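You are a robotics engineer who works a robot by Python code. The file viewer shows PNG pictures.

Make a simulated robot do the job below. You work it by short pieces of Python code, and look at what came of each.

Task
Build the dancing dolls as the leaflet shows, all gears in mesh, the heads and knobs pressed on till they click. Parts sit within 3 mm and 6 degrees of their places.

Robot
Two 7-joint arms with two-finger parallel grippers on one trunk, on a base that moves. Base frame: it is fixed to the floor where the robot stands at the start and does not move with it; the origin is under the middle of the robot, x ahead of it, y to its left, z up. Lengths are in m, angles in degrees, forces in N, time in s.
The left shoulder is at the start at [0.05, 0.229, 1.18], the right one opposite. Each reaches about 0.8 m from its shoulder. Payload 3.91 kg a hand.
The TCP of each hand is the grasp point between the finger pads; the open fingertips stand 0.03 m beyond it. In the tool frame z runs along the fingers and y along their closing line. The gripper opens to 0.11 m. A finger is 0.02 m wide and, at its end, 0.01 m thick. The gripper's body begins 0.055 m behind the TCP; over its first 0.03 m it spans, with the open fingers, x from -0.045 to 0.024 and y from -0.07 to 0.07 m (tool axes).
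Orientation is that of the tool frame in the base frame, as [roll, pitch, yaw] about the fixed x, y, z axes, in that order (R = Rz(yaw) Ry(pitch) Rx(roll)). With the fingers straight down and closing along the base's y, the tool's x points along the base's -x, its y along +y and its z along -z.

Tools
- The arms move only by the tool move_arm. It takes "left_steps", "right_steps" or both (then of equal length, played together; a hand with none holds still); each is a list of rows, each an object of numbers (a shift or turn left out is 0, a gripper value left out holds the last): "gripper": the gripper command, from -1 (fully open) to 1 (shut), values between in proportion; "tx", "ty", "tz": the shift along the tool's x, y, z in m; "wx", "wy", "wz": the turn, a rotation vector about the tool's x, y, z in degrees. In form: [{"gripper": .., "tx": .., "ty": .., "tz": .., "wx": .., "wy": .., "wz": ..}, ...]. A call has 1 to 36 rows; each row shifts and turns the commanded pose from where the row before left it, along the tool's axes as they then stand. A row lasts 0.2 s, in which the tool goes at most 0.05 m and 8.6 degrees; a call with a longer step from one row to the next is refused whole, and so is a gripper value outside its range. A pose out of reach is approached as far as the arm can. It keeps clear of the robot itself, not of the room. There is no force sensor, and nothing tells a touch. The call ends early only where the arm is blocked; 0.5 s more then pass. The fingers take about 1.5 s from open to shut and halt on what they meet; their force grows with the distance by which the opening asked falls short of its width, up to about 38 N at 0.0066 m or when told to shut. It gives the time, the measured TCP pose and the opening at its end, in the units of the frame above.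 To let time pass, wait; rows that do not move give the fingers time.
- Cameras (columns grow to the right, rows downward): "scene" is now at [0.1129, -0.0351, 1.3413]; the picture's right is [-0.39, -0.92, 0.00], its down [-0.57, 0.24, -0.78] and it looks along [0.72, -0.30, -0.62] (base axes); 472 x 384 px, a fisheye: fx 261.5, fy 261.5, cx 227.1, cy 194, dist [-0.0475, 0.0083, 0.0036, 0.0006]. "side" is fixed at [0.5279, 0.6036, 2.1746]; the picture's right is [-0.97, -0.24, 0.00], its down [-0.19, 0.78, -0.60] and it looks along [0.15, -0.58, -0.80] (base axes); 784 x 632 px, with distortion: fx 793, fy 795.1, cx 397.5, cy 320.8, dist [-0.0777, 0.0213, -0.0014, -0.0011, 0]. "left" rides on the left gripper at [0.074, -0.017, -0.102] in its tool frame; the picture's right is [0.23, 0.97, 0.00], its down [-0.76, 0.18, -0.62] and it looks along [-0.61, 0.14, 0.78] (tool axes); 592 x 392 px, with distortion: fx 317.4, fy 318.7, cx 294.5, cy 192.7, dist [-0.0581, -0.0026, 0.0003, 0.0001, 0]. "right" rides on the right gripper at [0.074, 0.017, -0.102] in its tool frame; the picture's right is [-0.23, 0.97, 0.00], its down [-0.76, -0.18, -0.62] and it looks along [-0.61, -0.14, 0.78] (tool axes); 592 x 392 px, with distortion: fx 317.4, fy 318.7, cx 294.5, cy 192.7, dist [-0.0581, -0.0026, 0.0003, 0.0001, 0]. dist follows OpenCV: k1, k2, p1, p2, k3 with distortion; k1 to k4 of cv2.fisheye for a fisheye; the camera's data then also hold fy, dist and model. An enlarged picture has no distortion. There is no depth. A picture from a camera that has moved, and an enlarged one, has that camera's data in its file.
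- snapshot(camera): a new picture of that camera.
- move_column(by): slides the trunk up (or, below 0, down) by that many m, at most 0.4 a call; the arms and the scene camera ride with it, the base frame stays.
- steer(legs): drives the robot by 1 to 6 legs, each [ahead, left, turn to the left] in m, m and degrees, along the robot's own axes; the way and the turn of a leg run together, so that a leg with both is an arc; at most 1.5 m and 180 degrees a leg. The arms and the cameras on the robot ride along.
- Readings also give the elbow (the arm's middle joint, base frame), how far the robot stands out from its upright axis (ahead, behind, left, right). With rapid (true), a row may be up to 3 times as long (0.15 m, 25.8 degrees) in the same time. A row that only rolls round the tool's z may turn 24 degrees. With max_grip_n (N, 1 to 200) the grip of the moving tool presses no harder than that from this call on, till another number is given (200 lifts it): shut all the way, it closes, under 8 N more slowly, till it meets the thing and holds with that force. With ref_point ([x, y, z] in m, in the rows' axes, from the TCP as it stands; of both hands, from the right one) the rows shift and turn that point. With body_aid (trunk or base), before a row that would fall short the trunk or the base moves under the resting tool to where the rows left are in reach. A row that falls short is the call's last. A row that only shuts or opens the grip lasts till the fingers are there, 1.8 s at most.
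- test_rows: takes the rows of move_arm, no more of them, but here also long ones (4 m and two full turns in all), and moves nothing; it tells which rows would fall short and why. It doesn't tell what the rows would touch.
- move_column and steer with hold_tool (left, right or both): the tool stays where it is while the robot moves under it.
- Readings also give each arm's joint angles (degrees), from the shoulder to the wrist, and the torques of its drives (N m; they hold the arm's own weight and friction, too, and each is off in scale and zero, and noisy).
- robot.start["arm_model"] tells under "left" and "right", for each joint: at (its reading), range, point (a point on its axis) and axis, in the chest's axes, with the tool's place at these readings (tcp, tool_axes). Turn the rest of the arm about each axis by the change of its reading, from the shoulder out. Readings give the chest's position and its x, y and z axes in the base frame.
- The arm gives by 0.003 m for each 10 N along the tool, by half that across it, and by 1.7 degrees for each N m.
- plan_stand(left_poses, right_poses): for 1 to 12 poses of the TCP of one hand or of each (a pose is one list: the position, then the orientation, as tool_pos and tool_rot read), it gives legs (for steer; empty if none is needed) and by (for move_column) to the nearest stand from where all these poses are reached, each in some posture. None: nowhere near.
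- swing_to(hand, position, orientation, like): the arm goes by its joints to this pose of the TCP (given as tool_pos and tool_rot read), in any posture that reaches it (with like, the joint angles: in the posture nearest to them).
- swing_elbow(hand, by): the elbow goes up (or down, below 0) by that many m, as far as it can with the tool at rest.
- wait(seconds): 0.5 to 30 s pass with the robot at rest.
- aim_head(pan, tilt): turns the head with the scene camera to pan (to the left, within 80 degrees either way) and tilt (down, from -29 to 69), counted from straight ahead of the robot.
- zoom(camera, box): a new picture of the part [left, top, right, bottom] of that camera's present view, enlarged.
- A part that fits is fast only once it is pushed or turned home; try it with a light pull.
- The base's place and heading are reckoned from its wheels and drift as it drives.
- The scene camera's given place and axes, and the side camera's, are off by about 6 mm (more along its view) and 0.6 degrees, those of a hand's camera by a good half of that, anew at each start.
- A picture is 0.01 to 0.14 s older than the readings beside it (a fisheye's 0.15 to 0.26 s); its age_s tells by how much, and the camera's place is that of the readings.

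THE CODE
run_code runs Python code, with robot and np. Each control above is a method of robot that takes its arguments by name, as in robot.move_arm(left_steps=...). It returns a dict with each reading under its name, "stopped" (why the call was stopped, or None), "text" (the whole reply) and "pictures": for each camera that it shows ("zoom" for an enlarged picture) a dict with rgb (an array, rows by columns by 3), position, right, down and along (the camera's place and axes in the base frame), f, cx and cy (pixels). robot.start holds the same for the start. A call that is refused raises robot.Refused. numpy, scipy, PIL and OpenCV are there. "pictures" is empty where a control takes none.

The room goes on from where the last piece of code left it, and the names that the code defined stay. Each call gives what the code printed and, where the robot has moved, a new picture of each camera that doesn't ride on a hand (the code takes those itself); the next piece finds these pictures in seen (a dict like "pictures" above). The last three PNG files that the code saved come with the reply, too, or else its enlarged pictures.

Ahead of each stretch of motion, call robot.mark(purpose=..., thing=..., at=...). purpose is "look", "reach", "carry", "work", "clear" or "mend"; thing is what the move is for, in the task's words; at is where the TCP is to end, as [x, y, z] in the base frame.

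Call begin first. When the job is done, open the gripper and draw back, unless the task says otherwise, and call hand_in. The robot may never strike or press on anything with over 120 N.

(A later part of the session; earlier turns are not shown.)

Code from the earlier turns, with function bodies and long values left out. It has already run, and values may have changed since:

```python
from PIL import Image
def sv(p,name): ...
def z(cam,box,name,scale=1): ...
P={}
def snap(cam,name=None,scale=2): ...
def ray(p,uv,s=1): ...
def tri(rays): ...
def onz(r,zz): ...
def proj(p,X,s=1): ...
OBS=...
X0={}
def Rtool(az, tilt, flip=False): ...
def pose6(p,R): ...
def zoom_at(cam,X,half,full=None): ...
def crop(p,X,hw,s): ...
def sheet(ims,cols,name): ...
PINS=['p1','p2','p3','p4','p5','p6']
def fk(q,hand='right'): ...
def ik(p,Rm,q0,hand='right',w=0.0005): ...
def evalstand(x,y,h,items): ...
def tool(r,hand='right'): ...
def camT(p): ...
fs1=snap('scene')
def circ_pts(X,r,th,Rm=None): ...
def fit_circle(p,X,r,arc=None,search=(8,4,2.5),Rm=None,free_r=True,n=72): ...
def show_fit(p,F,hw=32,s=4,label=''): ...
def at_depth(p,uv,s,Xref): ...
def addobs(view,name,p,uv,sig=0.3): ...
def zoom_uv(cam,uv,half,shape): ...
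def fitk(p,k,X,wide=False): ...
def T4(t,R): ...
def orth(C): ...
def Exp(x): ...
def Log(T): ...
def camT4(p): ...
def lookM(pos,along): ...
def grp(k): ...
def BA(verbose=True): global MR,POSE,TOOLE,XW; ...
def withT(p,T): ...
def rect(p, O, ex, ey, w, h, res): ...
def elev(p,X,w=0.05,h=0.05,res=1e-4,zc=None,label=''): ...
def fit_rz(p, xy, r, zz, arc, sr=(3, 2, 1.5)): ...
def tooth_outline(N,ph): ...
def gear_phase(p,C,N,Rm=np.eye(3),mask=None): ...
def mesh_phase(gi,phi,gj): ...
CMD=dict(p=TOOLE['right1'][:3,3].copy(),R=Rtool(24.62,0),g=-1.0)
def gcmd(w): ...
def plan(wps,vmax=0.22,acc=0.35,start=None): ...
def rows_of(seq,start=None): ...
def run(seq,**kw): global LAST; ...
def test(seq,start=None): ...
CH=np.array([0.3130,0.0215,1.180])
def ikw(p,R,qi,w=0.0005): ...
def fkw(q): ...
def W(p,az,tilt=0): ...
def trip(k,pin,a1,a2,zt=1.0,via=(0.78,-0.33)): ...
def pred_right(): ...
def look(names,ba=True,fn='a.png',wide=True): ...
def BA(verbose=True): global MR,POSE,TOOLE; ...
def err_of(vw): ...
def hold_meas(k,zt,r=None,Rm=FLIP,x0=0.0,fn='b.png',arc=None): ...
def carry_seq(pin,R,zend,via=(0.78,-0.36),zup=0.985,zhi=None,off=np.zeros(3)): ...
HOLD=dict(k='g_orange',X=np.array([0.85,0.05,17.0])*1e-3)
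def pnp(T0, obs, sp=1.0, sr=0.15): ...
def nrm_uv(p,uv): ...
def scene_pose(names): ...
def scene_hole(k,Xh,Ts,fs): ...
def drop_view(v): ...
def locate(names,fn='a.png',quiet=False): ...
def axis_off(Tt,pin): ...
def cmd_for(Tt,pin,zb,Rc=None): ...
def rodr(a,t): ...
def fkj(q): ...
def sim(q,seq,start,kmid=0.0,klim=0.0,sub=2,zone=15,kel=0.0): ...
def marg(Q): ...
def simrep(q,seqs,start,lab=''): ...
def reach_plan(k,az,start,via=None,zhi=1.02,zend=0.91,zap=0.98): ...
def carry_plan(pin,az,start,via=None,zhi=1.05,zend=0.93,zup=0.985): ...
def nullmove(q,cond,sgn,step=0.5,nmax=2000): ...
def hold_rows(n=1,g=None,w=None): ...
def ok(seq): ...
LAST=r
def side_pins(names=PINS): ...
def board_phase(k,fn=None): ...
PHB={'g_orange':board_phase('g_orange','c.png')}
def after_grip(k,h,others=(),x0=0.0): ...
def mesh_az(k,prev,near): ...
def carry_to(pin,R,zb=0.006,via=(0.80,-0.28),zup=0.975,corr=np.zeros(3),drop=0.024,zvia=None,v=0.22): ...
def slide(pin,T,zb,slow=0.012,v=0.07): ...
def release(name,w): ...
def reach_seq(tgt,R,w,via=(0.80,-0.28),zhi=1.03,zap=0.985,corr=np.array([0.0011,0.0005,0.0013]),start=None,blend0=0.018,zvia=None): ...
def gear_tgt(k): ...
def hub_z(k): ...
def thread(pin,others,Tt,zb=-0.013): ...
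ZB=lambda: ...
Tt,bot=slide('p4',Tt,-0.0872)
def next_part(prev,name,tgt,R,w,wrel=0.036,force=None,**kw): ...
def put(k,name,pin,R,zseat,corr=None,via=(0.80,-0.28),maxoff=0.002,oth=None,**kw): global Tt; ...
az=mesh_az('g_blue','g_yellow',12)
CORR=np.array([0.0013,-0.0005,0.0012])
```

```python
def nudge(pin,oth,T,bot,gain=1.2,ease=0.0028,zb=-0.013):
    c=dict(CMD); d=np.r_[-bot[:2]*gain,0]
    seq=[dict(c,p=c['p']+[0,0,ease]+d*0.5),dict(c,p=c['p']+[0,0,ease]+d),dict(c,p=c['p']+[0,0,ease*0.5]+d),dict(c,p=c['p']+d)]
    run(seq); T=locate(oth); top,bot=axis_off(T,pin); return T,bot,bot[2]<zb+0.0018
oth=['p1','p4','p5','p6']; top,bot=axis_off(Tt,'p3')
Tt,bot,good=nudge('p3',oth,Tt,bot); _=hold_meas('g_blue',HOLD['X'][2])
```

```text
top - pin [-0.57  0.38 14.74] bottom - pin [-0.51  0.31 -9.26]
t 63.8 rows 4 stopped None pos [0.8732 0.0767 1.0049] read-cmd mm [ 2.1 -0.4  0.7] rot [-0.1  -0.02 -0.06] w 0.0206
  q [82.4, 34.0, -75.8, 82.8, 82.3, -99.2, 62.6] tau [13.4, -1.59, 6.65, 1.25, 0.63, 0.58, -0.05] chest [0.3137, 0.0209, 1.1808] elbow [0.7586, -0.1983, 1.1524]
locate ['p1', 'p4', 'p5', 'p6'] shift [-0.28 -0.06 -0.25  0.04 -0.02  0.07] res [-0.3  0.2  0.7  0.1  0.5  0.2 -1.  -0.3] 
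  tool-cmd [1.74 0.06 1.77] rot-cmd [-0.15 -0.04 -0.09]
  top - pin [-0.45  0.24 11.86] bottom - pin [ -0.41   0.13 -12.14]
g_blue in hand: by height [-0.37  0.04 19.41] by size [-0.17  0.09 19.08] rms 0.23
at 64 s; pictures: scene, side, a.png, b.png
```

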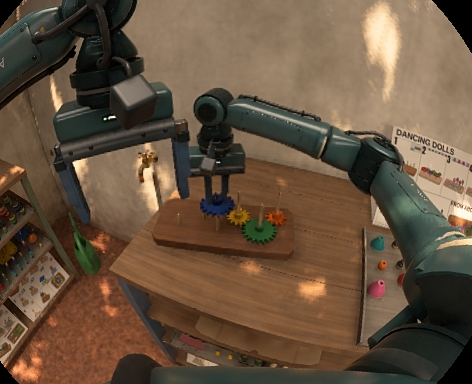

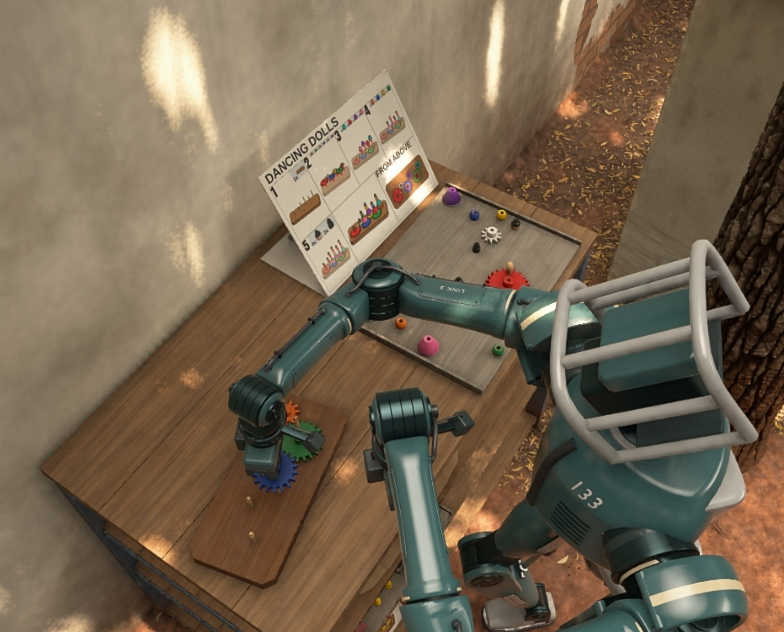

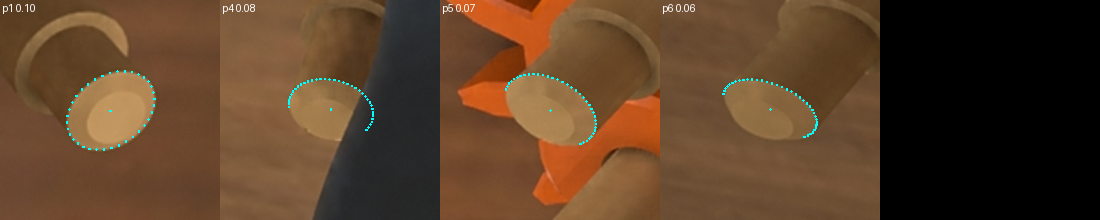

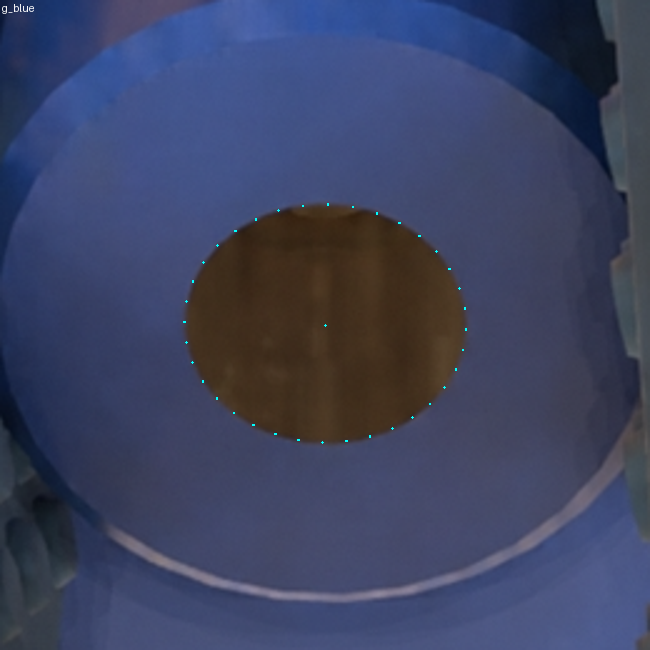

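```python
def slide(pin,T,zb,slow=0.012,v=0.07,extra=np.zeros(3)):
    b=cmd_for(T,pin,zb)+extra; d=CMD['p'][2]-b[2]
    w=[dict(p=np.r_[b[:2],CMD['p'][2]-0.006],v=0.04,blend=0.002),dict(p=b+[0,0,slow],v=v)] if d>slow+0.008 else []
    seq=plan(w+[dict(p=b,v=0.022)]); assert ok(seq); run(seq)
    T=pred_right()[1]; top,bot=axis_off(T,pin); return T,bot
def scene_at(X,fn='b.png',half=40):
    u=proj(withT(fs1,POSE['scene1']),X)[0]
    p=robot.zoom(camera='scene',box=[int(u[0]-half),int(u[1]-half),int(u[0]+half),int(u[1]+half)])['pictures']['zoom']
    Image.fromarray(p['rgb'].astype(np.uint8)).resize((900,900),Image.LANCZOS).save(fn); return p
Tt,bot=slide('p3',Tt,-0.0870,extra=np.array([0.0002,-0.0001,0])); snap('right','c.png'); _=scene_at(XW['p3']-[0,0,0.06])
```

```text
t 65.8 rows 9 stopped None pos [0.8737 0.0774 0.9318] read-cmd mm [2.  0.5 2.5] rot [-0.23  0.16 -0.06] w 0.0206
  q [75.0, 33.7, -77.9, 81.3, 77.3, -91.9, 61.3] tau [13.11, -1.76, 6.52, 0.96, 0.24, 0.78, -0.09] chest [0.3135, 0.0209, 1.1809] elbow [0.7537, -0.1985, 1.1181]
  top - pin [  0.25   0.91 -63.22] bottom - pin [  0.19   0.79 -87.22]
at 66 s; pictures: scene, side, c.png, b.png
```

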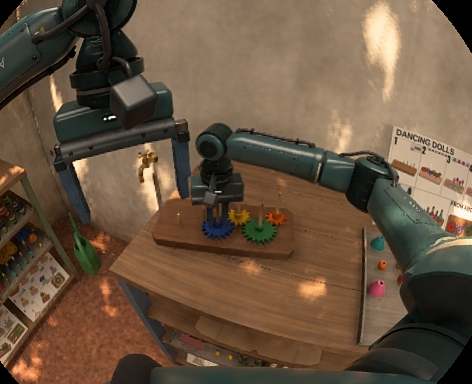

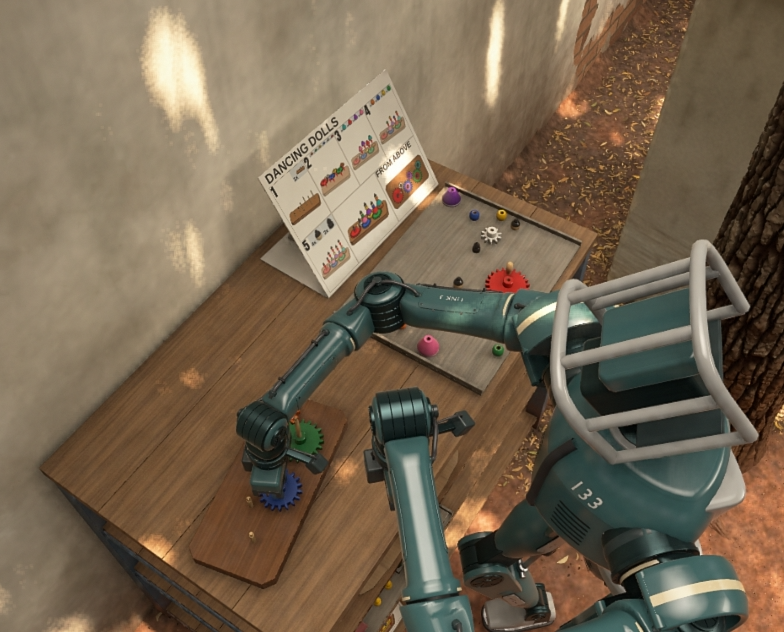

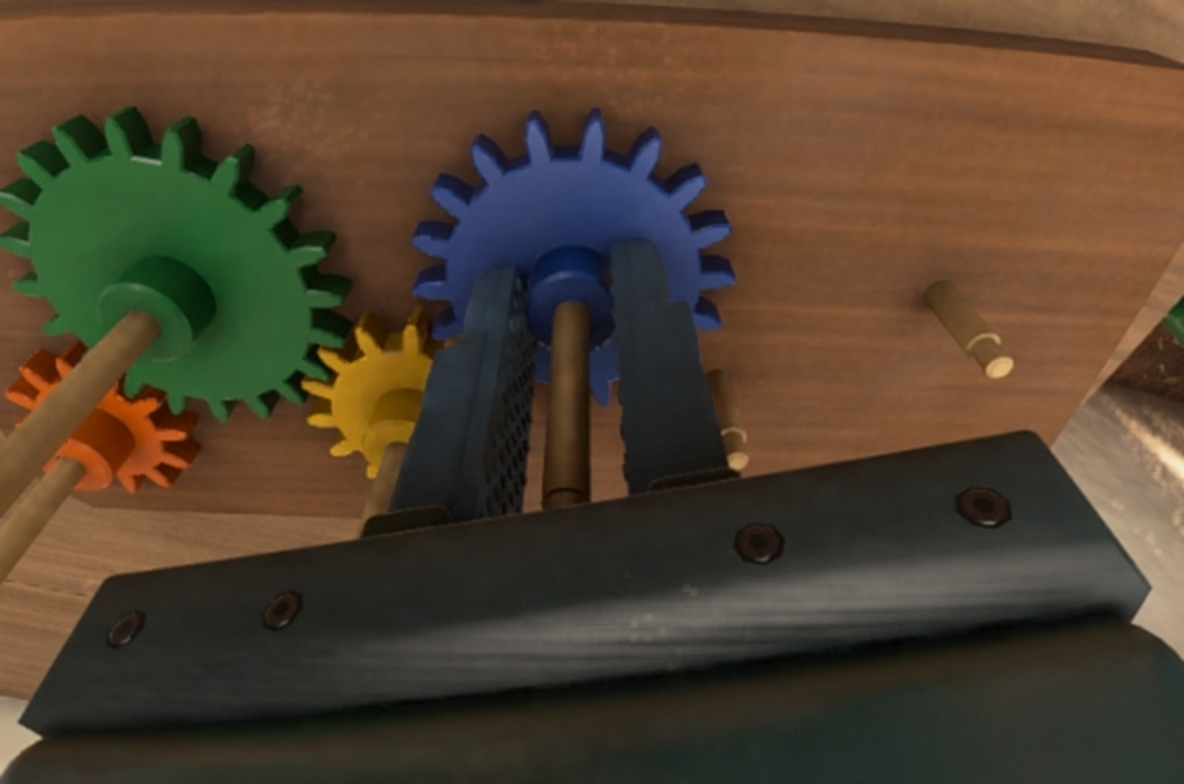

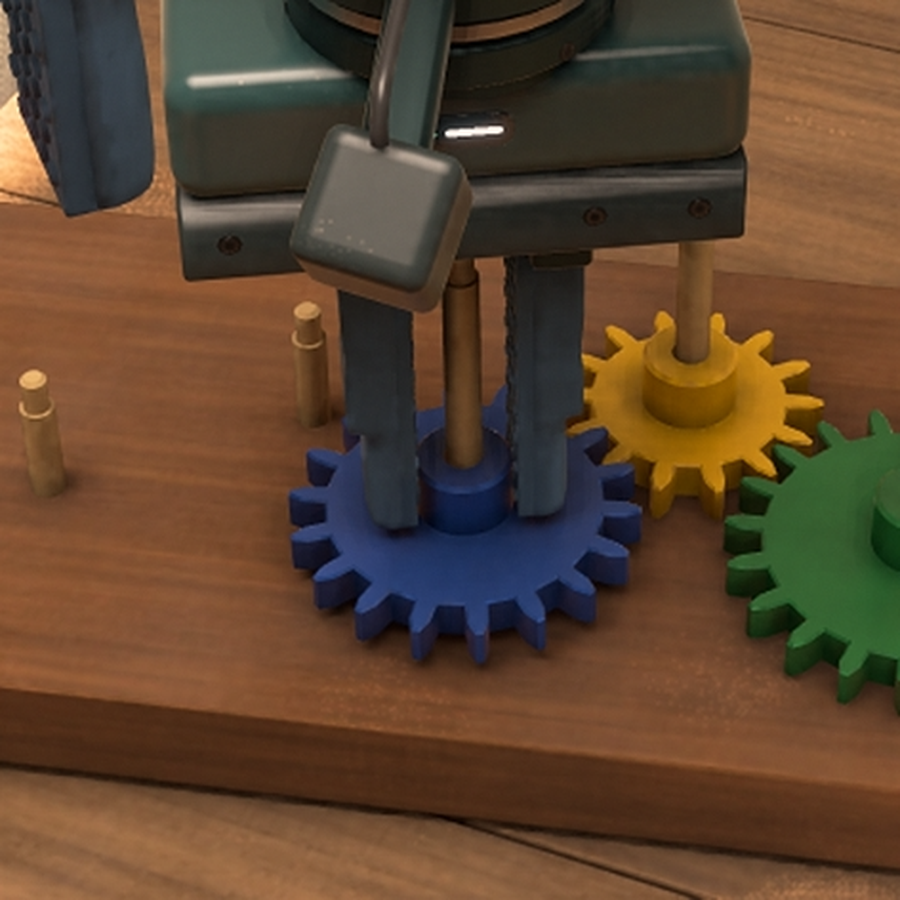

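```python
next_part('blue gear','white gear',gear_tgt('g_white'),Rtool(-25,0),0.036,via=(0.78,-0.30),corr=np.array([0.0003,-0.0008,0.002]))
after_grip('g_white',0.024,['blueb','purple'])
_=side_pins(); PHB['g_blue']=board_phase('g_blue','c.png'); PHB['g_yellow']=board_phase('g_yellow')
```

```text
t 66.6 rows 1 stopped None pos [0.8725 0.0782 0.9305] read-cmd mm [0.8 1.3 1.2] rot [-0.25  0.26 -0.06] w 0.0358
  q [75.0, 33.5, -77.9, 81.1, 77.3, -91.8, 61.3] tau [14.22, 0.74, 6.43, 1.09, -0.03, 0.15, -0.06] chest [0.3136, 0.0212, 1.1808] elbow [0.7582, -0.1993, 1.1134]
t 73.6 rows 29 stopped None pos [ 0.6185 -0.622   0.9103] read-cmd mm [-0.2  1.1  1.7] rot [ 0.01 -0.22 -0.2 ] w 0.0209
  q [89.4, 133.2, -105.4, 80.5, 93.0, -74.4, -3.3] tau [-6.85, -0.4, 6.3, -0.83, 0.0, 0.17, -0.05] chest [0.3141, 0.0219, 1.1837] elbow [0.3723, -0.4677, 1.1809]
locate ['blueb'] shift [-0.28 -0.76 -0.59  0.01 -0.01  0.01] res [-0.3  0.3] 
  tool-cmd [-0.25  1.17  2.47] rot-cmd [-0.01 -0.16 -0.18]
tool-cmd [-0.25  1.17  2.47] tilt [-0.01 -0.16]
g_white in hand: by height [-0.82 -0.07 19.27] by size [-0.65 -0.02 19.  ] rms 0.07
phase in hand 14.0
  p1 [-0.05  0.11] 0.06;  p2 [0.06 0.03] 0.04;  p3 [-0.02  0.03] 0.08;  p4 [0.04 0.11] 0.04;  p5 [-0.01  0.1 ] 0.07;  p6 [0.05 0.1 ] 0.07;
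g_blue phase (np.float64(8.0), np.float64(2.210412011705772)) plan 10.0
g_yellow phase (np.float64(12.5), np.float64(2.442497217692322)) plan 11.8
at 74 s; pictures: scene, side, b.png, a.png, c.png
```

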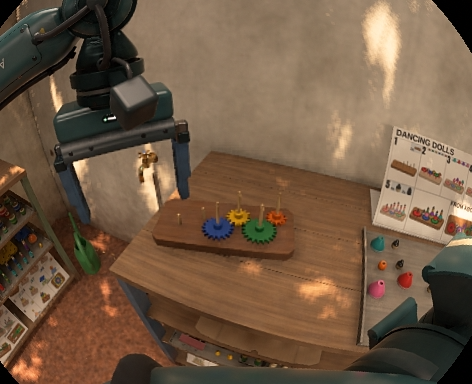

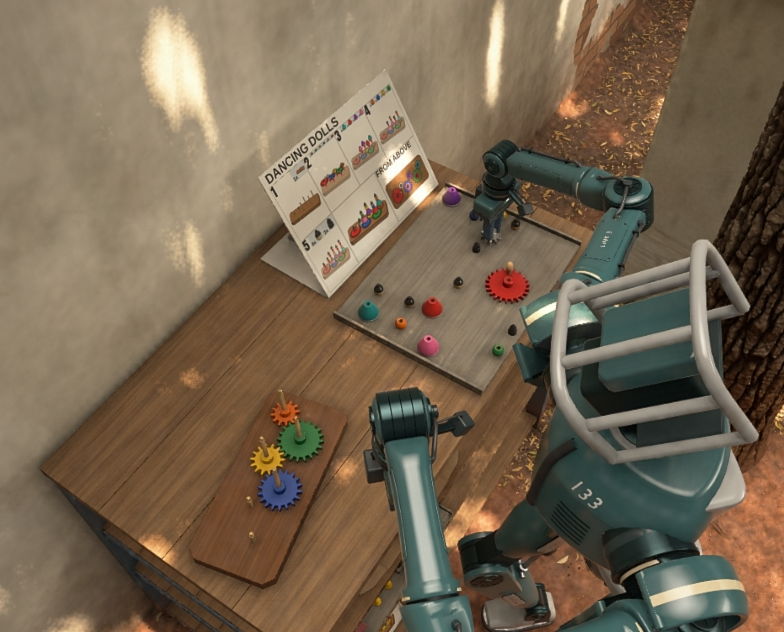

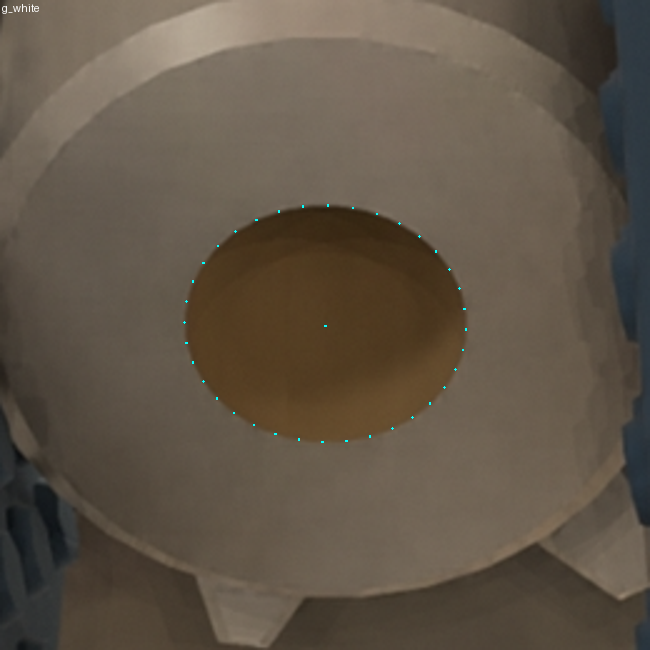

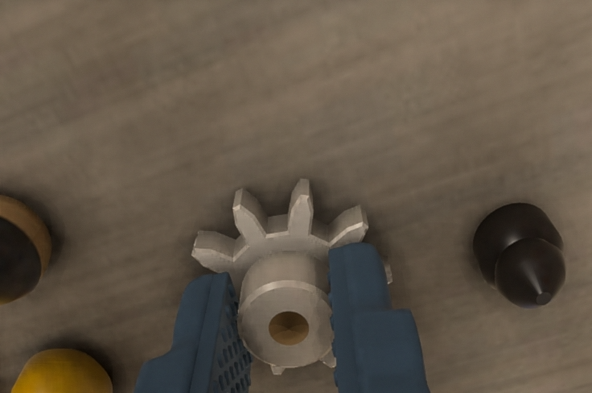

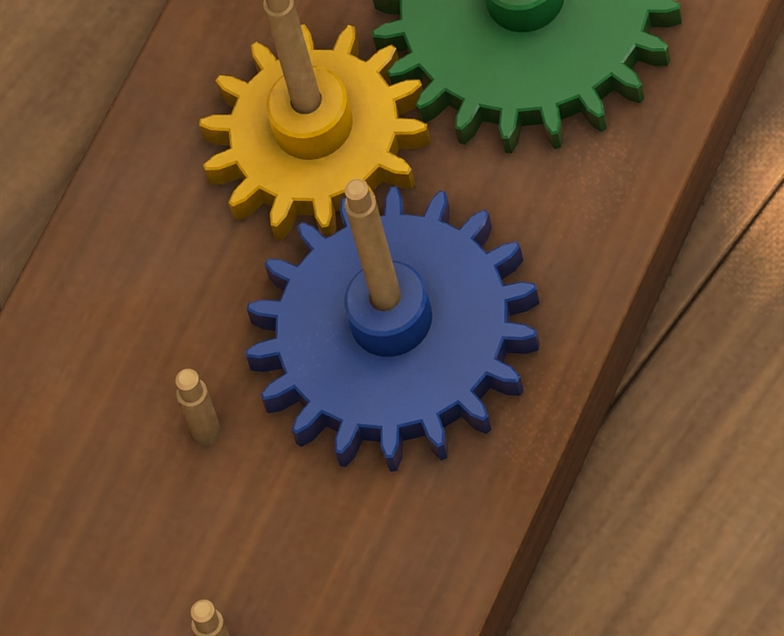

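```python
def put(k,name,pin,R,zseat,corr=None,via=(0.80,-0.28),maxoff=0.0025,oth=None,**kw):
    global Tt
    seq=carry_to(pin,R,corr=CORR if corr is None else corr,via=via,**kw); assert ok(seq)
    robot.mark(purpose='carry',thing=name,at=[float(a) for a in XW[pin]+[0,0,zseat]-R.apply(HOLD['X']+HOLD['ax']*HOLD['h'])])
    run(seq); oth=oth or [a for a in PINS if a!=pin]
    Tt=locate(oth); top,bot=axis_off(Tt,pin); Xz,Xr,_=hold_meas(k,HOLD['X'][2],x0=HOLD['X'][0])
    if np.linalg.norm(Xz-HOLD['X'])>0.0005 or np.linalg.norm(bot[:2])>maxoff: print('HALT at hover'); return False
    if np.linalg.norm(bot[:2])>0.0007:
        a=cmd_for(Tt,pin,0.002); b=cmd_for(Tt,pin,-0.003)
        run(plan([dict(p=a,v=0.02,blend=0.001),dict(p=b,v=0.02)])); Tt=locate(oth); top,bot=axis_off(Tt,pin)
    Tt,bot,good=thread(pin,oth,Tt,zb=-0.0125)
    if not good: print('HALT at shoulder'); return False
    Tt,bot=slide(pin,Tt,zseat); snap('right','c.png'); scene_at(XW[pin]+[0,0,zseat+0.025]); return True
def thread(pin,others,Tt,zb=-0.0125):
    _,bot=axis_off(Tt,pin); z1=max(min(0.0015,bot[2]-0.0025),-0.007)
    a=cmd_for(Tt,pin,z1); b=cmd_for(Tt,pin,zb)
    seq=plan([dict(p=a,v=0.02,blend=0.001),dict(p=b,v=0.02)]); run(seq)
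    T=locate(others); top,bot=axis_off(T,pin); return T,bot,bot[2]<-0.0108
az=mesh_az('g_white','g_blue',12)
CORR=np.array([0.002,-0.0003,0.0012])
put('g_white','white gear','p2',Rtool(az,0),-0.0332,drop=0.024+0.046,via=(0.79,-0.28))
```

```text
want phase 16.4 off plan -3.2 az 2.4
t 80.0 rows 31 stopped None pos [0.9135 0.1159 0.9708] read-cmd mm [ 2.  -0.2  2.2] rot [-0.    0.1   0.16] w 0.0209
  q [79.8, 23.3, -74.5, 63.7, 76.6, -96.0, 60.3] tau [15.9, -0.77, 6.02, 0.88, -0.08, 0.15, -0.09] chest [0.3135, 0.0219, 1.1795] elbow [0.7603, -0.1426, 1.1322]
locate ['p1', 'p3', 'p4'] shift [-0.11  0.27  0.13  0.01  0.   -0.02] res [-0.1 -0.1  0.  -0.1  0.2  0.3] 
  tool-cmd [2.19 0.05 1.8 ] rot-cmd [0.01 0.13 0.13]
  top - pin [ 0.2   0.38 30.6 ] bottom - pin [0.09 0.36 6.6 ]
g_white in hand: by height [-0.79 -0.04 19.14] by size [-0.87 -0.06 19.26] rms 0.06
  top - pin [ 0.2   0.38 30.6 ] bottom - pin [0.09 0.36 6.6 ]
t 81.8 rows 6 stopped None pos [0.9134 0.1157 0.9508] read-cmd mm [ 2.  -0.   1.3] rot [0.   0.   0.16] w 0.0209
  q [78.6, 23.6, -76.4, 63.7, 76.6, -93.2, 60.4] tau [15.83, -0.41, 5.84, 1.46, 0.22, 0.04, -0.01] chest [0.3139, 0.0219, 1.1814] elbow [0.7585, -0.142, 1.1272]
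locate ['p1', 'p3', 'p4'] shift [-0.28 -0.06  0.2  -0.01  0.    0.02] res [-0.   0.1  0.1  0.2 -0.1 -0.3] 
  tool-cmd [ 2.12 -0.16  0.44] rot-cmd [ 0.02 -0.    0.16]
  top - pin [ 0.09 -0.18 10.14] bottom - pin [  0.03  -0.2  -13.86]
t 83.1 rows 5 stopped None pos [0.9135 0.1155 0.9307] read-cmd mm [ 2.2 -0.4  0.6] rot [-0.   -0.    0.26] w 0.0209
  q [76.8, 23.2, -76.7, 62.7, 75.6, -91.5, 59.9] tau [15.89, -0.47, 5.74, 1.13, 0.1, 0.22, -0.04] chest [0.3138, 0.0219, 1.1815] elbow [0.7555, -0.1423, 1.1183]
  top - pin [-0.01 -0.32 -8.77] bottom - pin [ -0.08  -0.34 -32.77]
at 83 s; pictures: scene, side, a.png, c.png, b.png
```

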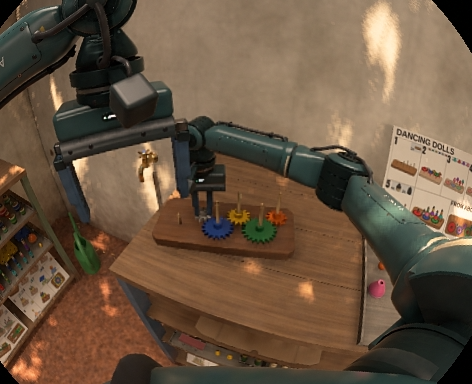

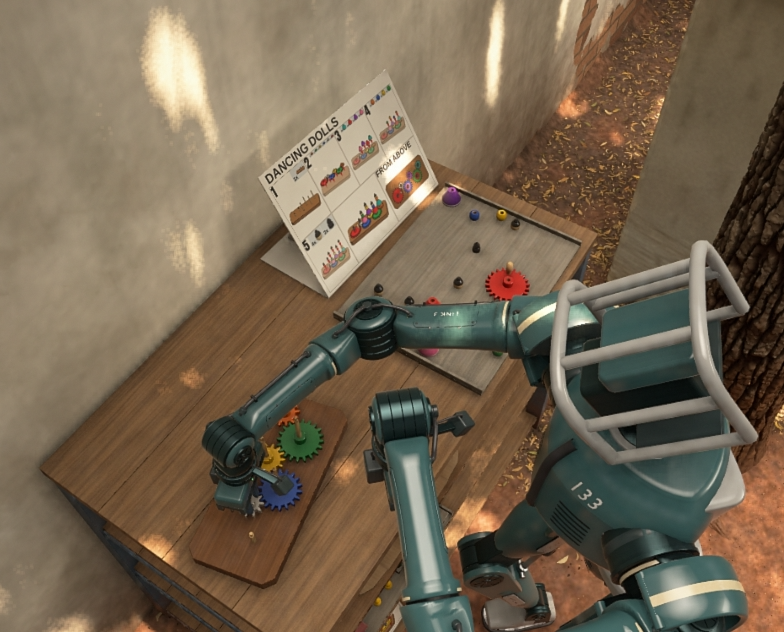

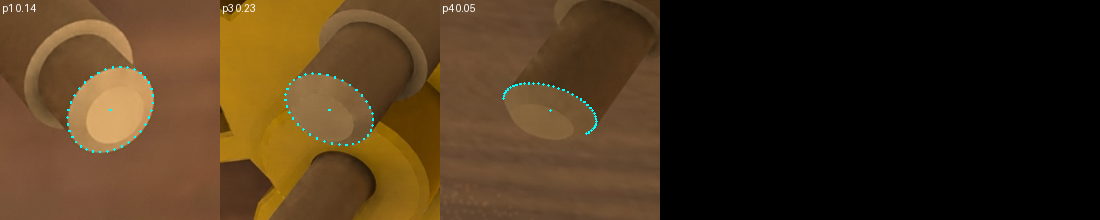

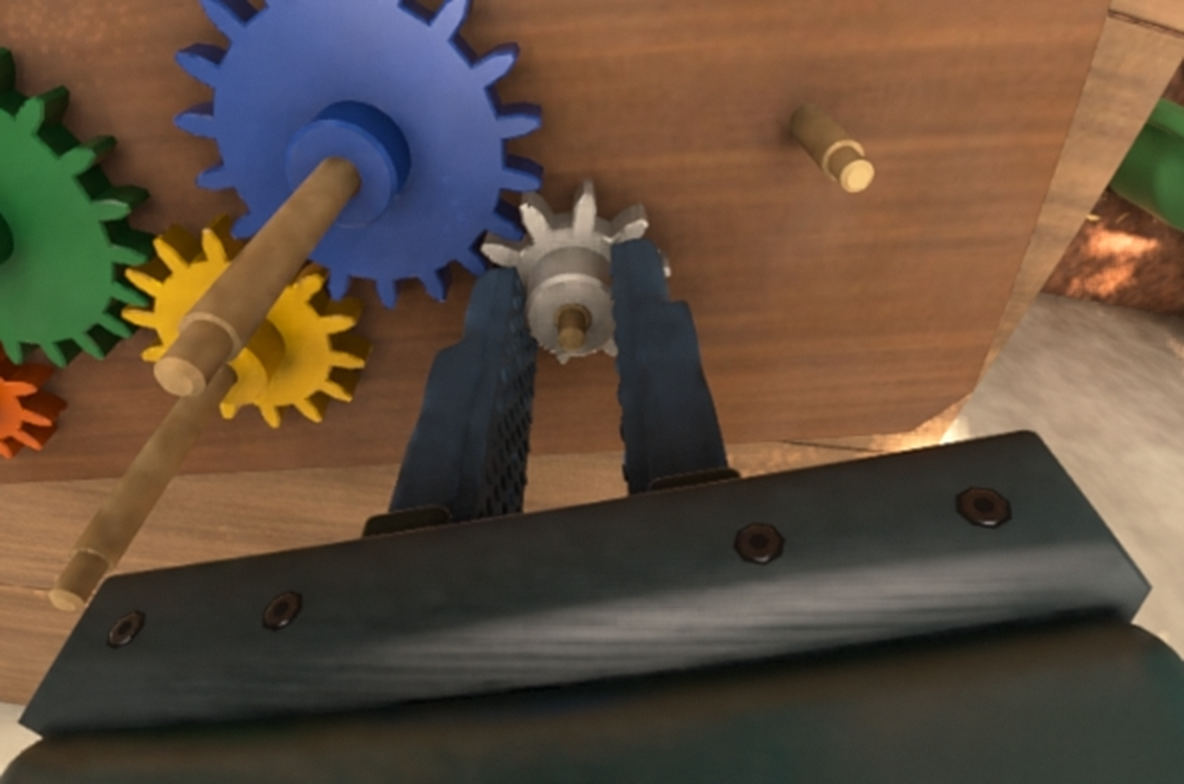

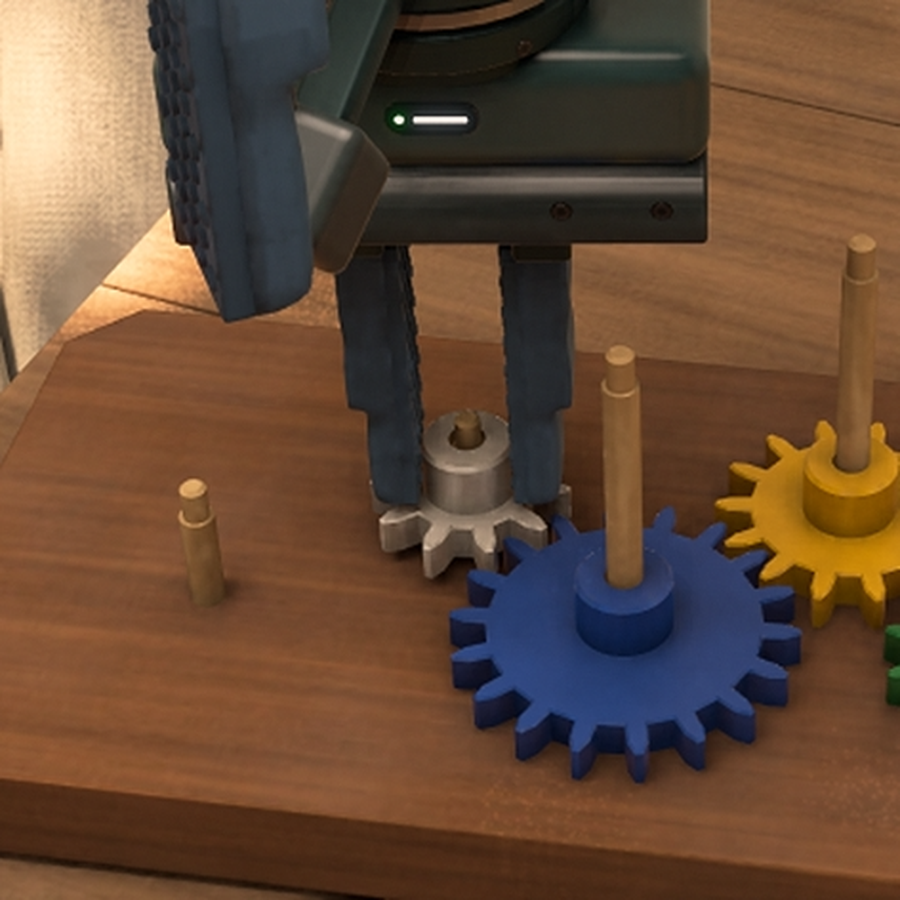

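```python
st=dict(CMD,g=gcmd(0.034)); tgt=gear_tgt('g_red')
for a1,a2 in ((-35,-46),(50,39)):
  for via in ((0.76,-0.26),(0.80,-0.40)):
    seq=reach_seq(tgt,Rtool(a1,0),0.033,via=via,start=st); print(a1,via,end=' '); test(seq)
    long=[dict(CMD,p=np.r_[CMD['p'][:2],1.03])]+seq[8::4]+[seq[-1],W([*tgt[:2],0.97],a1),W([*via,1.03],(a1+a2)/2),W([*XW['p1'][:2],1.04],a2),W([*XW['p1'][:2],0.93],a2)]
    test(long)
C=np.r_[XW['g_red'][:2],XW['g_red'][2]-0.014]
X,e=tri([ray(withT(P[a],POSE[('scene' if a.startswith('sc') else 'side')+'0']),uv,s) for a,uv,s in OBS['handle']]); d=X-XW['g_red']; print(X,e,np.hypot(*d[:2]),np.degrees(np.arctan2(d[1],d[0])))
```

```text
-35 (0.76, -0.26) 27 right hand would fall short: row 21, 22, 23 (row 21: joint 2 at its end (1 is at the shoulder); short by 0.02 m and 1.0 degrees; another posture of the arm reaches the last pose; with body_aid the robot looks for a place from which the rows are in reach)
11 right hand would fall short: row 5, 6, 7, 8, 9 (row 5: joint 2 at its end (1 is at the shoulder); short by 0.02 m and 1.0 degrees; another posture of the arm reaches the last pose; with body_aid the robot looks for a place from which the rows are in reach)
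-35 (0.8, -0.4) 28 right hand would fall short: row 23, 24 (row 23: joint 2 at its end (1 is at the shoulder); short by 0.029 m and 1.0 degrees; another posture of the arm reaches the last pose; with body_aid the robot looks for a place from which the rows are in reach)
11 right hand would fall short: row 10, 11 (row 10: joint 1, 2 at its end (1 is at the shoulder); short by 0.107 m and 1.0 degrees; another posture of the arm reaches the last pose; with body_aid the robot looks for a place from which the rows are in reach)
50 (0.76, -0.26) 27 right hand would fall short: row 21, 22, 23 (row 21: joint 2 at its end (1 is at the shoulder); short by 0.02 m and 1.0 degrees; another posture of the arm reaches the last pose; with body_aid the robot looks for a place from which the rows are in reach)
11 right hand would fall short: row 5, 6, 7, 8, 9 (row 5: joint 2 at its end (1 is at the shoulder); short by 0.02 m and 1.0 degrees; another posture of the arm reaches the last pose; with body_aid the robot looks for a place from which the rows are in reach)
50 (0.8, -0.4) 28 right hand would fall short: row 23, 24 (row 23: joint 2 at its end (1 is at the shoulder); short by 0.029 m and 1.0 degrees; another posture of the arm reaches the last pose; with body_aid the robot looks for a place from which the rows are in reach)
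11 right hand would fall short: row 10, 11 (row 10: joint 1, 2 at its end (1 is at the shoulder); short by 0.107 m and 1.0 degrees; another posture of the arm reaches the last pose; with body_aid the robot looks for a place from which the rows are in reach)
[ 0.5647 -0.5214  0.91  ] [0.0003642873635410885, 0.0003642873635411896] 0.030904370886510726 -84.06318737442646
at 83 s; pictures: scene, side
```

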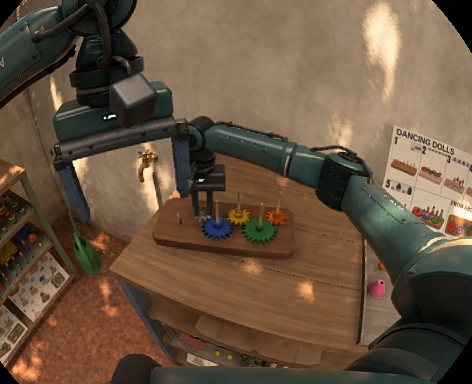

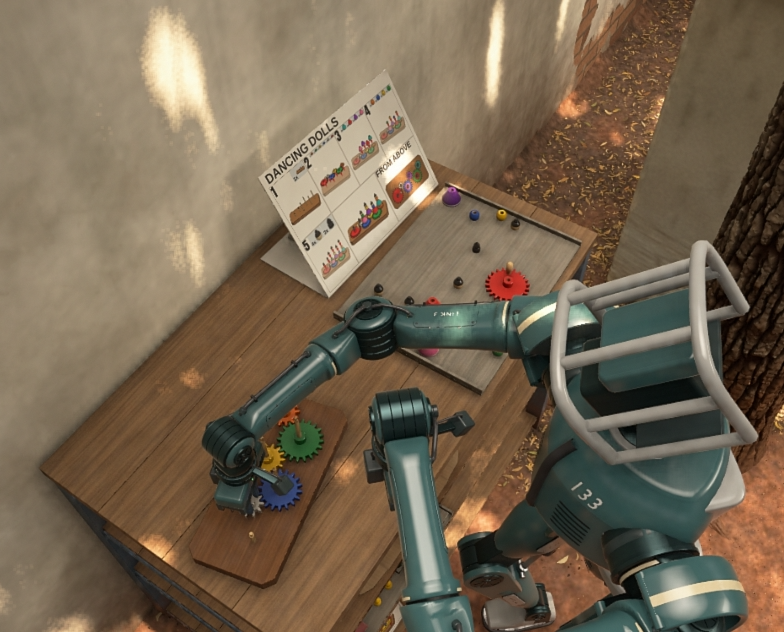

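```python
X,e=tri([ray(withT(P['si_tray'],POSE['side0']),(818,206),1.5),ray(withT(P['R2'],POSE['right2']),(597,416),2)]); print('h4',X,e); X0['h4']=X
for k in ['h3','k1','h2','h1','k2']:
    X,e=tri([ray(withT(P[a],POSE[('scene' if a.startswith('sc') else 'side')+'0']),uv,s) for a,uv,s in OBS[k]]); X0[k]=X; print(k,X)
def simrep(q,seqs,start,lab=''):
    cur=start; txt=[]
    for s_ in seqs:
        Q=sim(q,s_,cur,0.003,0.15); err=max(np.linalg.norm(fkj(a)[0]-b['p']) for a,b in zip(Q,s_)); q=Q[-1]; cur=s_[-1]
        txt.append(f"{np.round(q).astype(int).tolist()} e{err*1e3:.0f} J2max {Q[:,1].max():.0f} J4max {Q[:,3].max():.0f}")
    print(lab,' | '.join(txt)); return q,cur
JOB=[('g_red','p1',-35,-46),('teal','p6',60,60),('reds','p5',0,0),('pink','p3',60,60),('orangeb','p6',0,0),('blueb','p5',-20,10),('yellowb','p4',-20,10),('greenb','p3',0,10),('h3','p3',0,10),('h4','p3',0,10),('k2','p2',0,10),('k1','p1',0,10)]
CH0=CH.copy()
for up in (0.1,):
    CH=CH0+[0,0,up]; q=np.array(LAST['right_joint angles']); cur=dict(CMD,p=CMD['p']+[0,0,up])
    for k,pin,a1,a2 in JOB:
        a=reach_plan(k,a1,cur,[0.76,-0.28,1.02],zend=0.905,zap=0.96); b=carry_plan(pin,a2,a[-1],[0.76,-0.28,1.03],zup=0.965,zend=0.95)
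        q2,cur2=simrep(q,[a,b],cur,k)
        if q2[1]<90 and q2[0]>0: q,cur=q2,cur2
CH=CH0.copy()
```

```text
h4 [ 0.5715 -0.6657  0.8943] [0.00102967774839453, 0.0010296777483942597]
h3 [ 0.6642 -0.4682  0.8964]
k1 [ 0.5332 -0.3749  0.8943]
h2 [ 0.7529 -0.3925  0.8966]
h1 [ 0.8228 -0.4096  0.8968]
k2 [ 0.6448 -0.5769  0.8948]
g_red [58, 126, -125, 108, 94, -27, 32] e0 J2max 134 J4max 125 | [66, 10, -67, 50, 60, -88, 107] e0 J2max 134 J4max 126
teal [36, 90, -71, 91, 89, -55, -34] e0 J2max 101 J4max 121 | [52, 48, -57, 81, 65, -89, -10] e0 J2max 103 J4max 119
reds [24, 107, -81, 110, 89, -32, 29] e0 J2max 115 J4max 121 | [46, 43, -51, 90, 60, -95, 59] e0 J2max 116 J4max 122
pink [18, 102, -70, 123, 68, -41, -2] e0 J2max 111 J4max 127 | [54, 27, -57, 76, 56, -95, 3] e0 J2max 111 J4max 128
orangeb [12, 100, -59, 107, 85, -43, 38] e0 J2max 109 J4max 121 | [44, 43, -43, 81, 57, -96, 47] e0 J2max 111 J4max 120
blueb [68, 97, -145, 44, 162, -50, -40] e3 J2max 121 J4max 118 | [46, 43, -51, 90, 59, -95, 49] e0 J2max 120 J4max 121
yellowb [84, 110, -145, 48, 143, -51, -38] e12 J2max 123 J4max 121 | [55, 32, -54, 72, 57, -94, 44] e0 J2max 124 J4max 121
greenb [32, 112, -108, 137, 29, -32, 83] e12 J2max 124 J4max 142 | [52, 26, -52, 76, 52, -98, 51] e15 J2max 125 J4max 142
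h3 [26, 112, -94, 103, 110, -24, 1] e0 J2max 121 J4max 122 | [53, 26, -53, 76, 53, -97, 52] e0 J2max 122 J4max 122
h4 [77, 118, -138, 61, 134, -46, -54] e0 J2max 126 J4max 122 | [54, 27, -56, 76, 55, -96, 52] e0 J2max 127 J4max 123
k2 [51, 112, -117, 81, 131, -34, -32] e0 J2max 122 J4max 121 | [60, 16, -55, 56, 53, -93, 44] e0 J2max 123 J4max 121
k1 [41, 120, -120, 131, 37, -22, 65] e0 J2max 129 J4max 138 | [-64, 145, 46, 73, 118, -52, 60] e241 J2max 145 J4max 139
at 83 s; pictures: none, as the robot has not moved
```

```python
for up in (0.05,0.075):
    print('== up',up)
    CH=CH0+[0,0,up]; q=np.array(LAST['right_joint angles']); cur=dict(CMD,p=CMD['p']+[0,0,up])
    for k,pin,a1,a2 in JOB:
        a=reach_plan(k,a1,cur,[0.76,-0.28,1.02],zend=0.905,zap=0.96); b=carry_plan(pin,a2,a[-1],[0.76,-0.28,1.03],zup=0.965,zend=0.95)
        q2,cur2=simrep(q,[a,b],cur,k)
        if q2[1]<90 and q2[0]>0: q,cur=q2,cur2
CH=CH0.copy(); print(LAST['trunk travel left (down, up)'])
```

```text
== up 0.05
g_red [64, 138, -117, 114, 92, -42, 29] e0 J2max 143 J4max 128 | [69, 12, -66, 55, 62, -94, 109] e0 J2max 143 J4max 128
teal [42, 95, -71, 95, 91, -61, -34] e0 J2max 105 J4max 123 | [57, 50, -56, 85, 69, -95, -8] e0 J2max 106 J4max 120
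reds [37, 115, -85, 115, 92, -41, 25] e0 J2max 121 J4max 123 | [53, 46, -53, 93, 65, -99, 62] e0 J2max 121 J4max 123
pink [32, 109, -76, 128, 75, -47, -8] e0 J2max 115 J4max 131 | [61, 30, -61, 80, 63, -98, 6] e0 J2max 116 J4max 131
orangeb [31, 105, -70, 112, 88, -51, 35] e0 J2max 111 J4max 123 | [53, 48, -49, 85, 65, -98, 51] e0 J2max 112 J4max 122
blueb [68, 108, -123, 52, 135, -56, -28] e0 J2max 125 J4max 120 | [53, 45, -53, 93, 65, -99, 52] e0 J2max 125 J4max 122
yellowb [77, 117, -126, 55, 127, -57, -31] e0 J2max 129 J4max 122 | [60, 34, -56, 75, 62, -98, 47] e0 J2max 130 J4max 122
greenb [43, 125, -110, 142, 48, -36, 60] e51 J2max 136 J4max 142 | [60, 29, -59, 80, 62, -99, 56] e55 J2max 137 J4max 142
h3 [45, 121, -99, 108, 102, -38, 3] e0 J2max 128 J4max 124 | [61, 30, -60, 80, 62, -99, 56] e0 J2max 128 J4max 124
h4 [76, 126, -123, 67, 119, -55, -46] e0 J2max 133 J4max 124 | [61, 30, -61, 80, 63, -98, 56] e0 J2max 134 J4max 124
k2 [60, 121, -111, 86, 116, -46, -24] e0 J2max 128 J4max 123 | [66, 20, -61, 61, 60, -96, 48] e0 J2max 129 J4max 123
k1 [47, 134, -117, 137, 61, -29, 37] e0 J2max 142 J4max 142 | [68, 11, -62, 55, 59, -95, 52] e4 J2max 142 J4max 142
== up 0.075
g_red [61, 133, -121, 111, 93, -35, 31] e0 J2max 139 J4max 127 | [68, 11, -67, 53, 61, -91, 108] e0 J2max 139 J4max 127
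teal [38, 92, -70, 93, 90, -58, -34] e0 J2max 103 J4max 122 | [54, 49, -56, 83, 67, -92, -9] e0 J2max 104 J4max 120
reds [29, 111, -83, 112, 91, -36, 27] e0 J2max 118 J4max 122 | [49, 44, -52, 92, 62, -97, 61] e0 J2max 118 J4max 123
pink [24, 106, -73, 126, 71, -44, -5] e0 J2max 113 J4max 129 | [58, 28, -58, 78, 59, -97, 5] e0 J2max 114 J4max 130
orangeb [21, 102, -65, 110, 87, -46, 37] e0 J2max 110 J4max 122 | [48, 46, -46, 83, 61, -97, 49] e0 J2max 111 J4max 121
blueb [66, 103, -131, 49, 148, -52, -34] e0 J2max 123 J4max 120 | [48, 44, -50, 92, 61, -98, 50] e0 J2max 123 J4max 121
yellowb [78, 113, -135, 52, 136, -53, -35] e0 J2max 126 J4max 122 | [56, 32, -54, 74, 59, -97, 45] e0 J2max 127 J4max 122
greenb [37, 118, -109, 141, 38, -33, 72] e33 J2max 130 J4max 142 | [56, 28, -56, 78, 57, -99, 54] e37 J2max 131 J4max 142
h3 [35, 116, -97, 105, 106, -30, 2] e0 J2max 125 J4max 123 | [57, 28, -57, 78, 58, -98, 54] e0 J2max 125 J4max 123
h4 [76, 122, -130, 64, 127, -50, -50] e0 J2max 130 J4max 123 | [58, 28, -58, 78, 59, -97, 54] e0 J2max 131 J4max 123
k2 [55, 117, -114, 84, 123, -40, -28] e0 J2max 125 J4max 122 | [63, 18, -58, 59, 56, -94, 46] e0 J2max 126 J4max 122
k1 [43, 127, -119, 134, 49, -25, 51] e0 J2max 135 J4max 140 | [64, 9, -59, 53, 54, -94, 50] e4 J2max 136 J4max 141
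[-0.4, 0.103]
at 83 s; pictures: none, as the robot has not moved
```

```python
release('white gear',0.034)
c0=np.array(LAST['chest position'])
r=robot.move_column(by=0.065); LAST=r; t,R=tool(r); CMD['p']=CMD['p']+[0,0,0.065]; CH=CH0+[0,0,0.065]
print(r['time'],r['stopped'],(t-CMD['p'])*1e3,r['chest position'],c0,r['right_joint angles'],r['trunk travel left (down, up)'])
tgt=gear_tgt('g_red')
seq=reach_seq(tgt,Rtool(-28,0),0.033,via=(0.76,-0.28),zap=0.975,corr=np.array([0.0003,0.0003,0.002]))
long=[dict(CMD,p=np.r_[CMD['p'][:2],1.03])]+seq[6::4]+[seq[-1],W([*tgt[:2],0.965],-28),W([0.76,-0.28,1.03],-33),W([*XW['p1'][:2],1.04],-39),W([*XW['p1'][:2],0.93],-39)]
test(seq); test(long)
_=side_pins(); PHB['g_white']=board_phase('g_white','c.png'); PHB['g_blue']=board_phase('g_blue')
```

```text
t 83.7 rows 1 stopped None pos [0.9135 0.1156 0.9306] read-cmd mm [ 2.2 -0.3  0.5] rot [-0.   -0.    0.26] w 0.0347
  q [76.8, 23.2, -76.7, 62.7, 75.6, -91.5, 59.9] tau [15.85, -0.19, 5.66, 0.96, 0.01, 0.11, -0.05] chest [0.3138, 0.022, 1.1815] elbow [0.7555, -0.1423, 1.1183]
85.1 None [ 1.3665 -0.8411  1.1528] [0.3137, 0.021, 1.2444] [0.3138 0.022  1.1815] [77.3, 23.3, -77.3, 62.9, 76.2, -91.4, 60.0] [-0.465, 0.038]
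24 every row is in reach
11 every row is in reach
  p1 [-0.05  0.11] 0.07;  p2 [0.03 0.02] 0.14;  p3 [-0.89  0.24] 0.46;  p4 [0.06 0.1 ] 0.06;  p5 [-0.01  0.09] 0.07;  p6 [-1.7   1.14] 0.63;
g_white phase (np.float64(16.75), np.float64(2.733820006382993)) plan 15.2
g_blue phase (np.float64(8.0), np.float64(2.0624393723212586)) plan 10.0
at 85 s; pictures: scene, side, c.png
```

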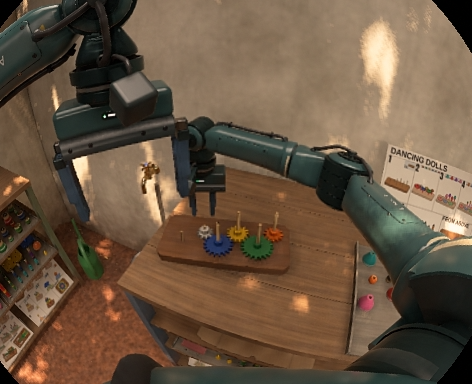

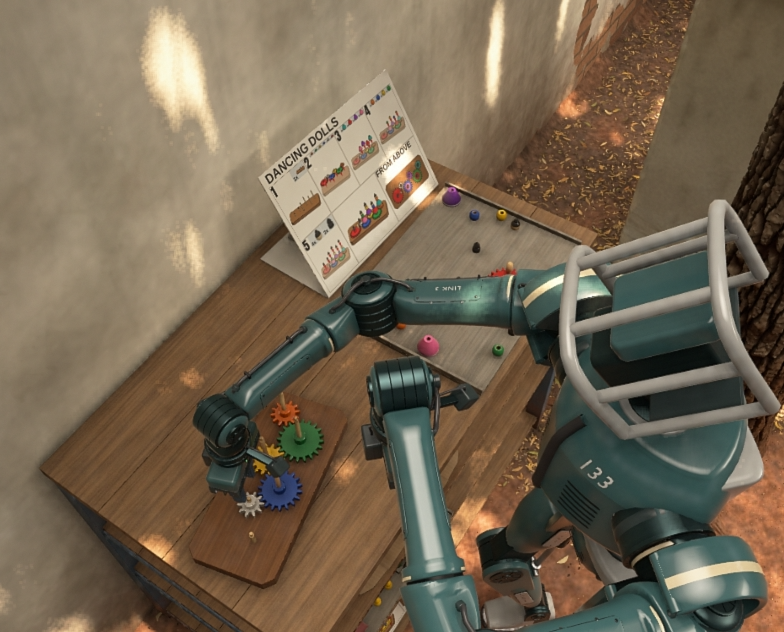

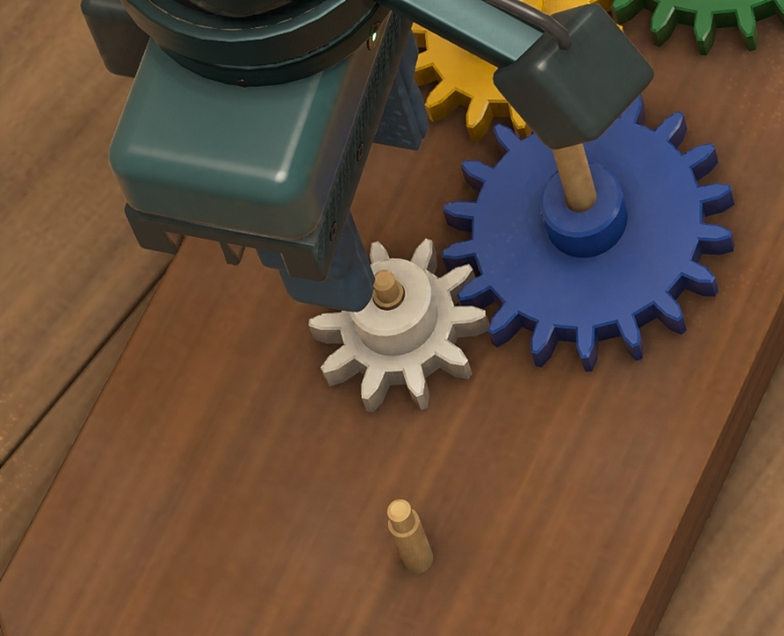

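```python
robot.mark(purpose='reach',thing='red gear',at=tgt.tolist())
run(seq+[dict(seq[-1],g=1.0)])
after_grip('g_red',0.024,['yellowb','blueb','reds'])
snap('right','c.png')
_=side_pins(); PHB['g_white']=board_phase('g_white')
az=mesh_az('g_red','g_white',-39)
```

```text
t 91.0 rows 25 stopped None pos [ 0.5633 -0.4902  0.9094] read-cmd mm [2.1 0.8 0.8] rot [0.14 0.04 0.2 ] w 0.0209
  q [61.1, 135.1, -118.2, 112.5, 94.3, -37.7, 22.1] tau [-6.48, 4.84, 4.13, -1.77, 0.06, 0.06, -0.11] chest [0.3134, 0.021, 1.2448] elbow [0.3834, -0.4548, 1.3373]
locate [] shift [0. 0. 0. 0. 0. 0.] res [] 
  tool-cmd [2.83 0.74 1.09] rot-cmd [0.19 0.03 0.15]
tool-cmd [2.83 0.74 1.09] tilt [0.19 0.03]
g_red in hand: by height [ 1.33  0.05 17.89] by size [ 1.28  0.04 17.96] rms 0.07
phase in hand 10.0
  p1 [-0.06  0.11] 0.07;  p2 [0.05 0.04] 0.07;  p3 [-0.02  0.03] 0.08;  p4 [0.04 0.1 ] 0.05;  p5 [-0.02  0.1 ] 0.08;  p6 [0.03 0.1 ] 0.08;
g_white phase (np.float64(17.0), np.float64(2.9643473958669317)) plan 15.2
want phase 2.9 off plan 1.0 az -39.8
at 91 s; pictures: scene, side, b.png, a.png, c.png
```

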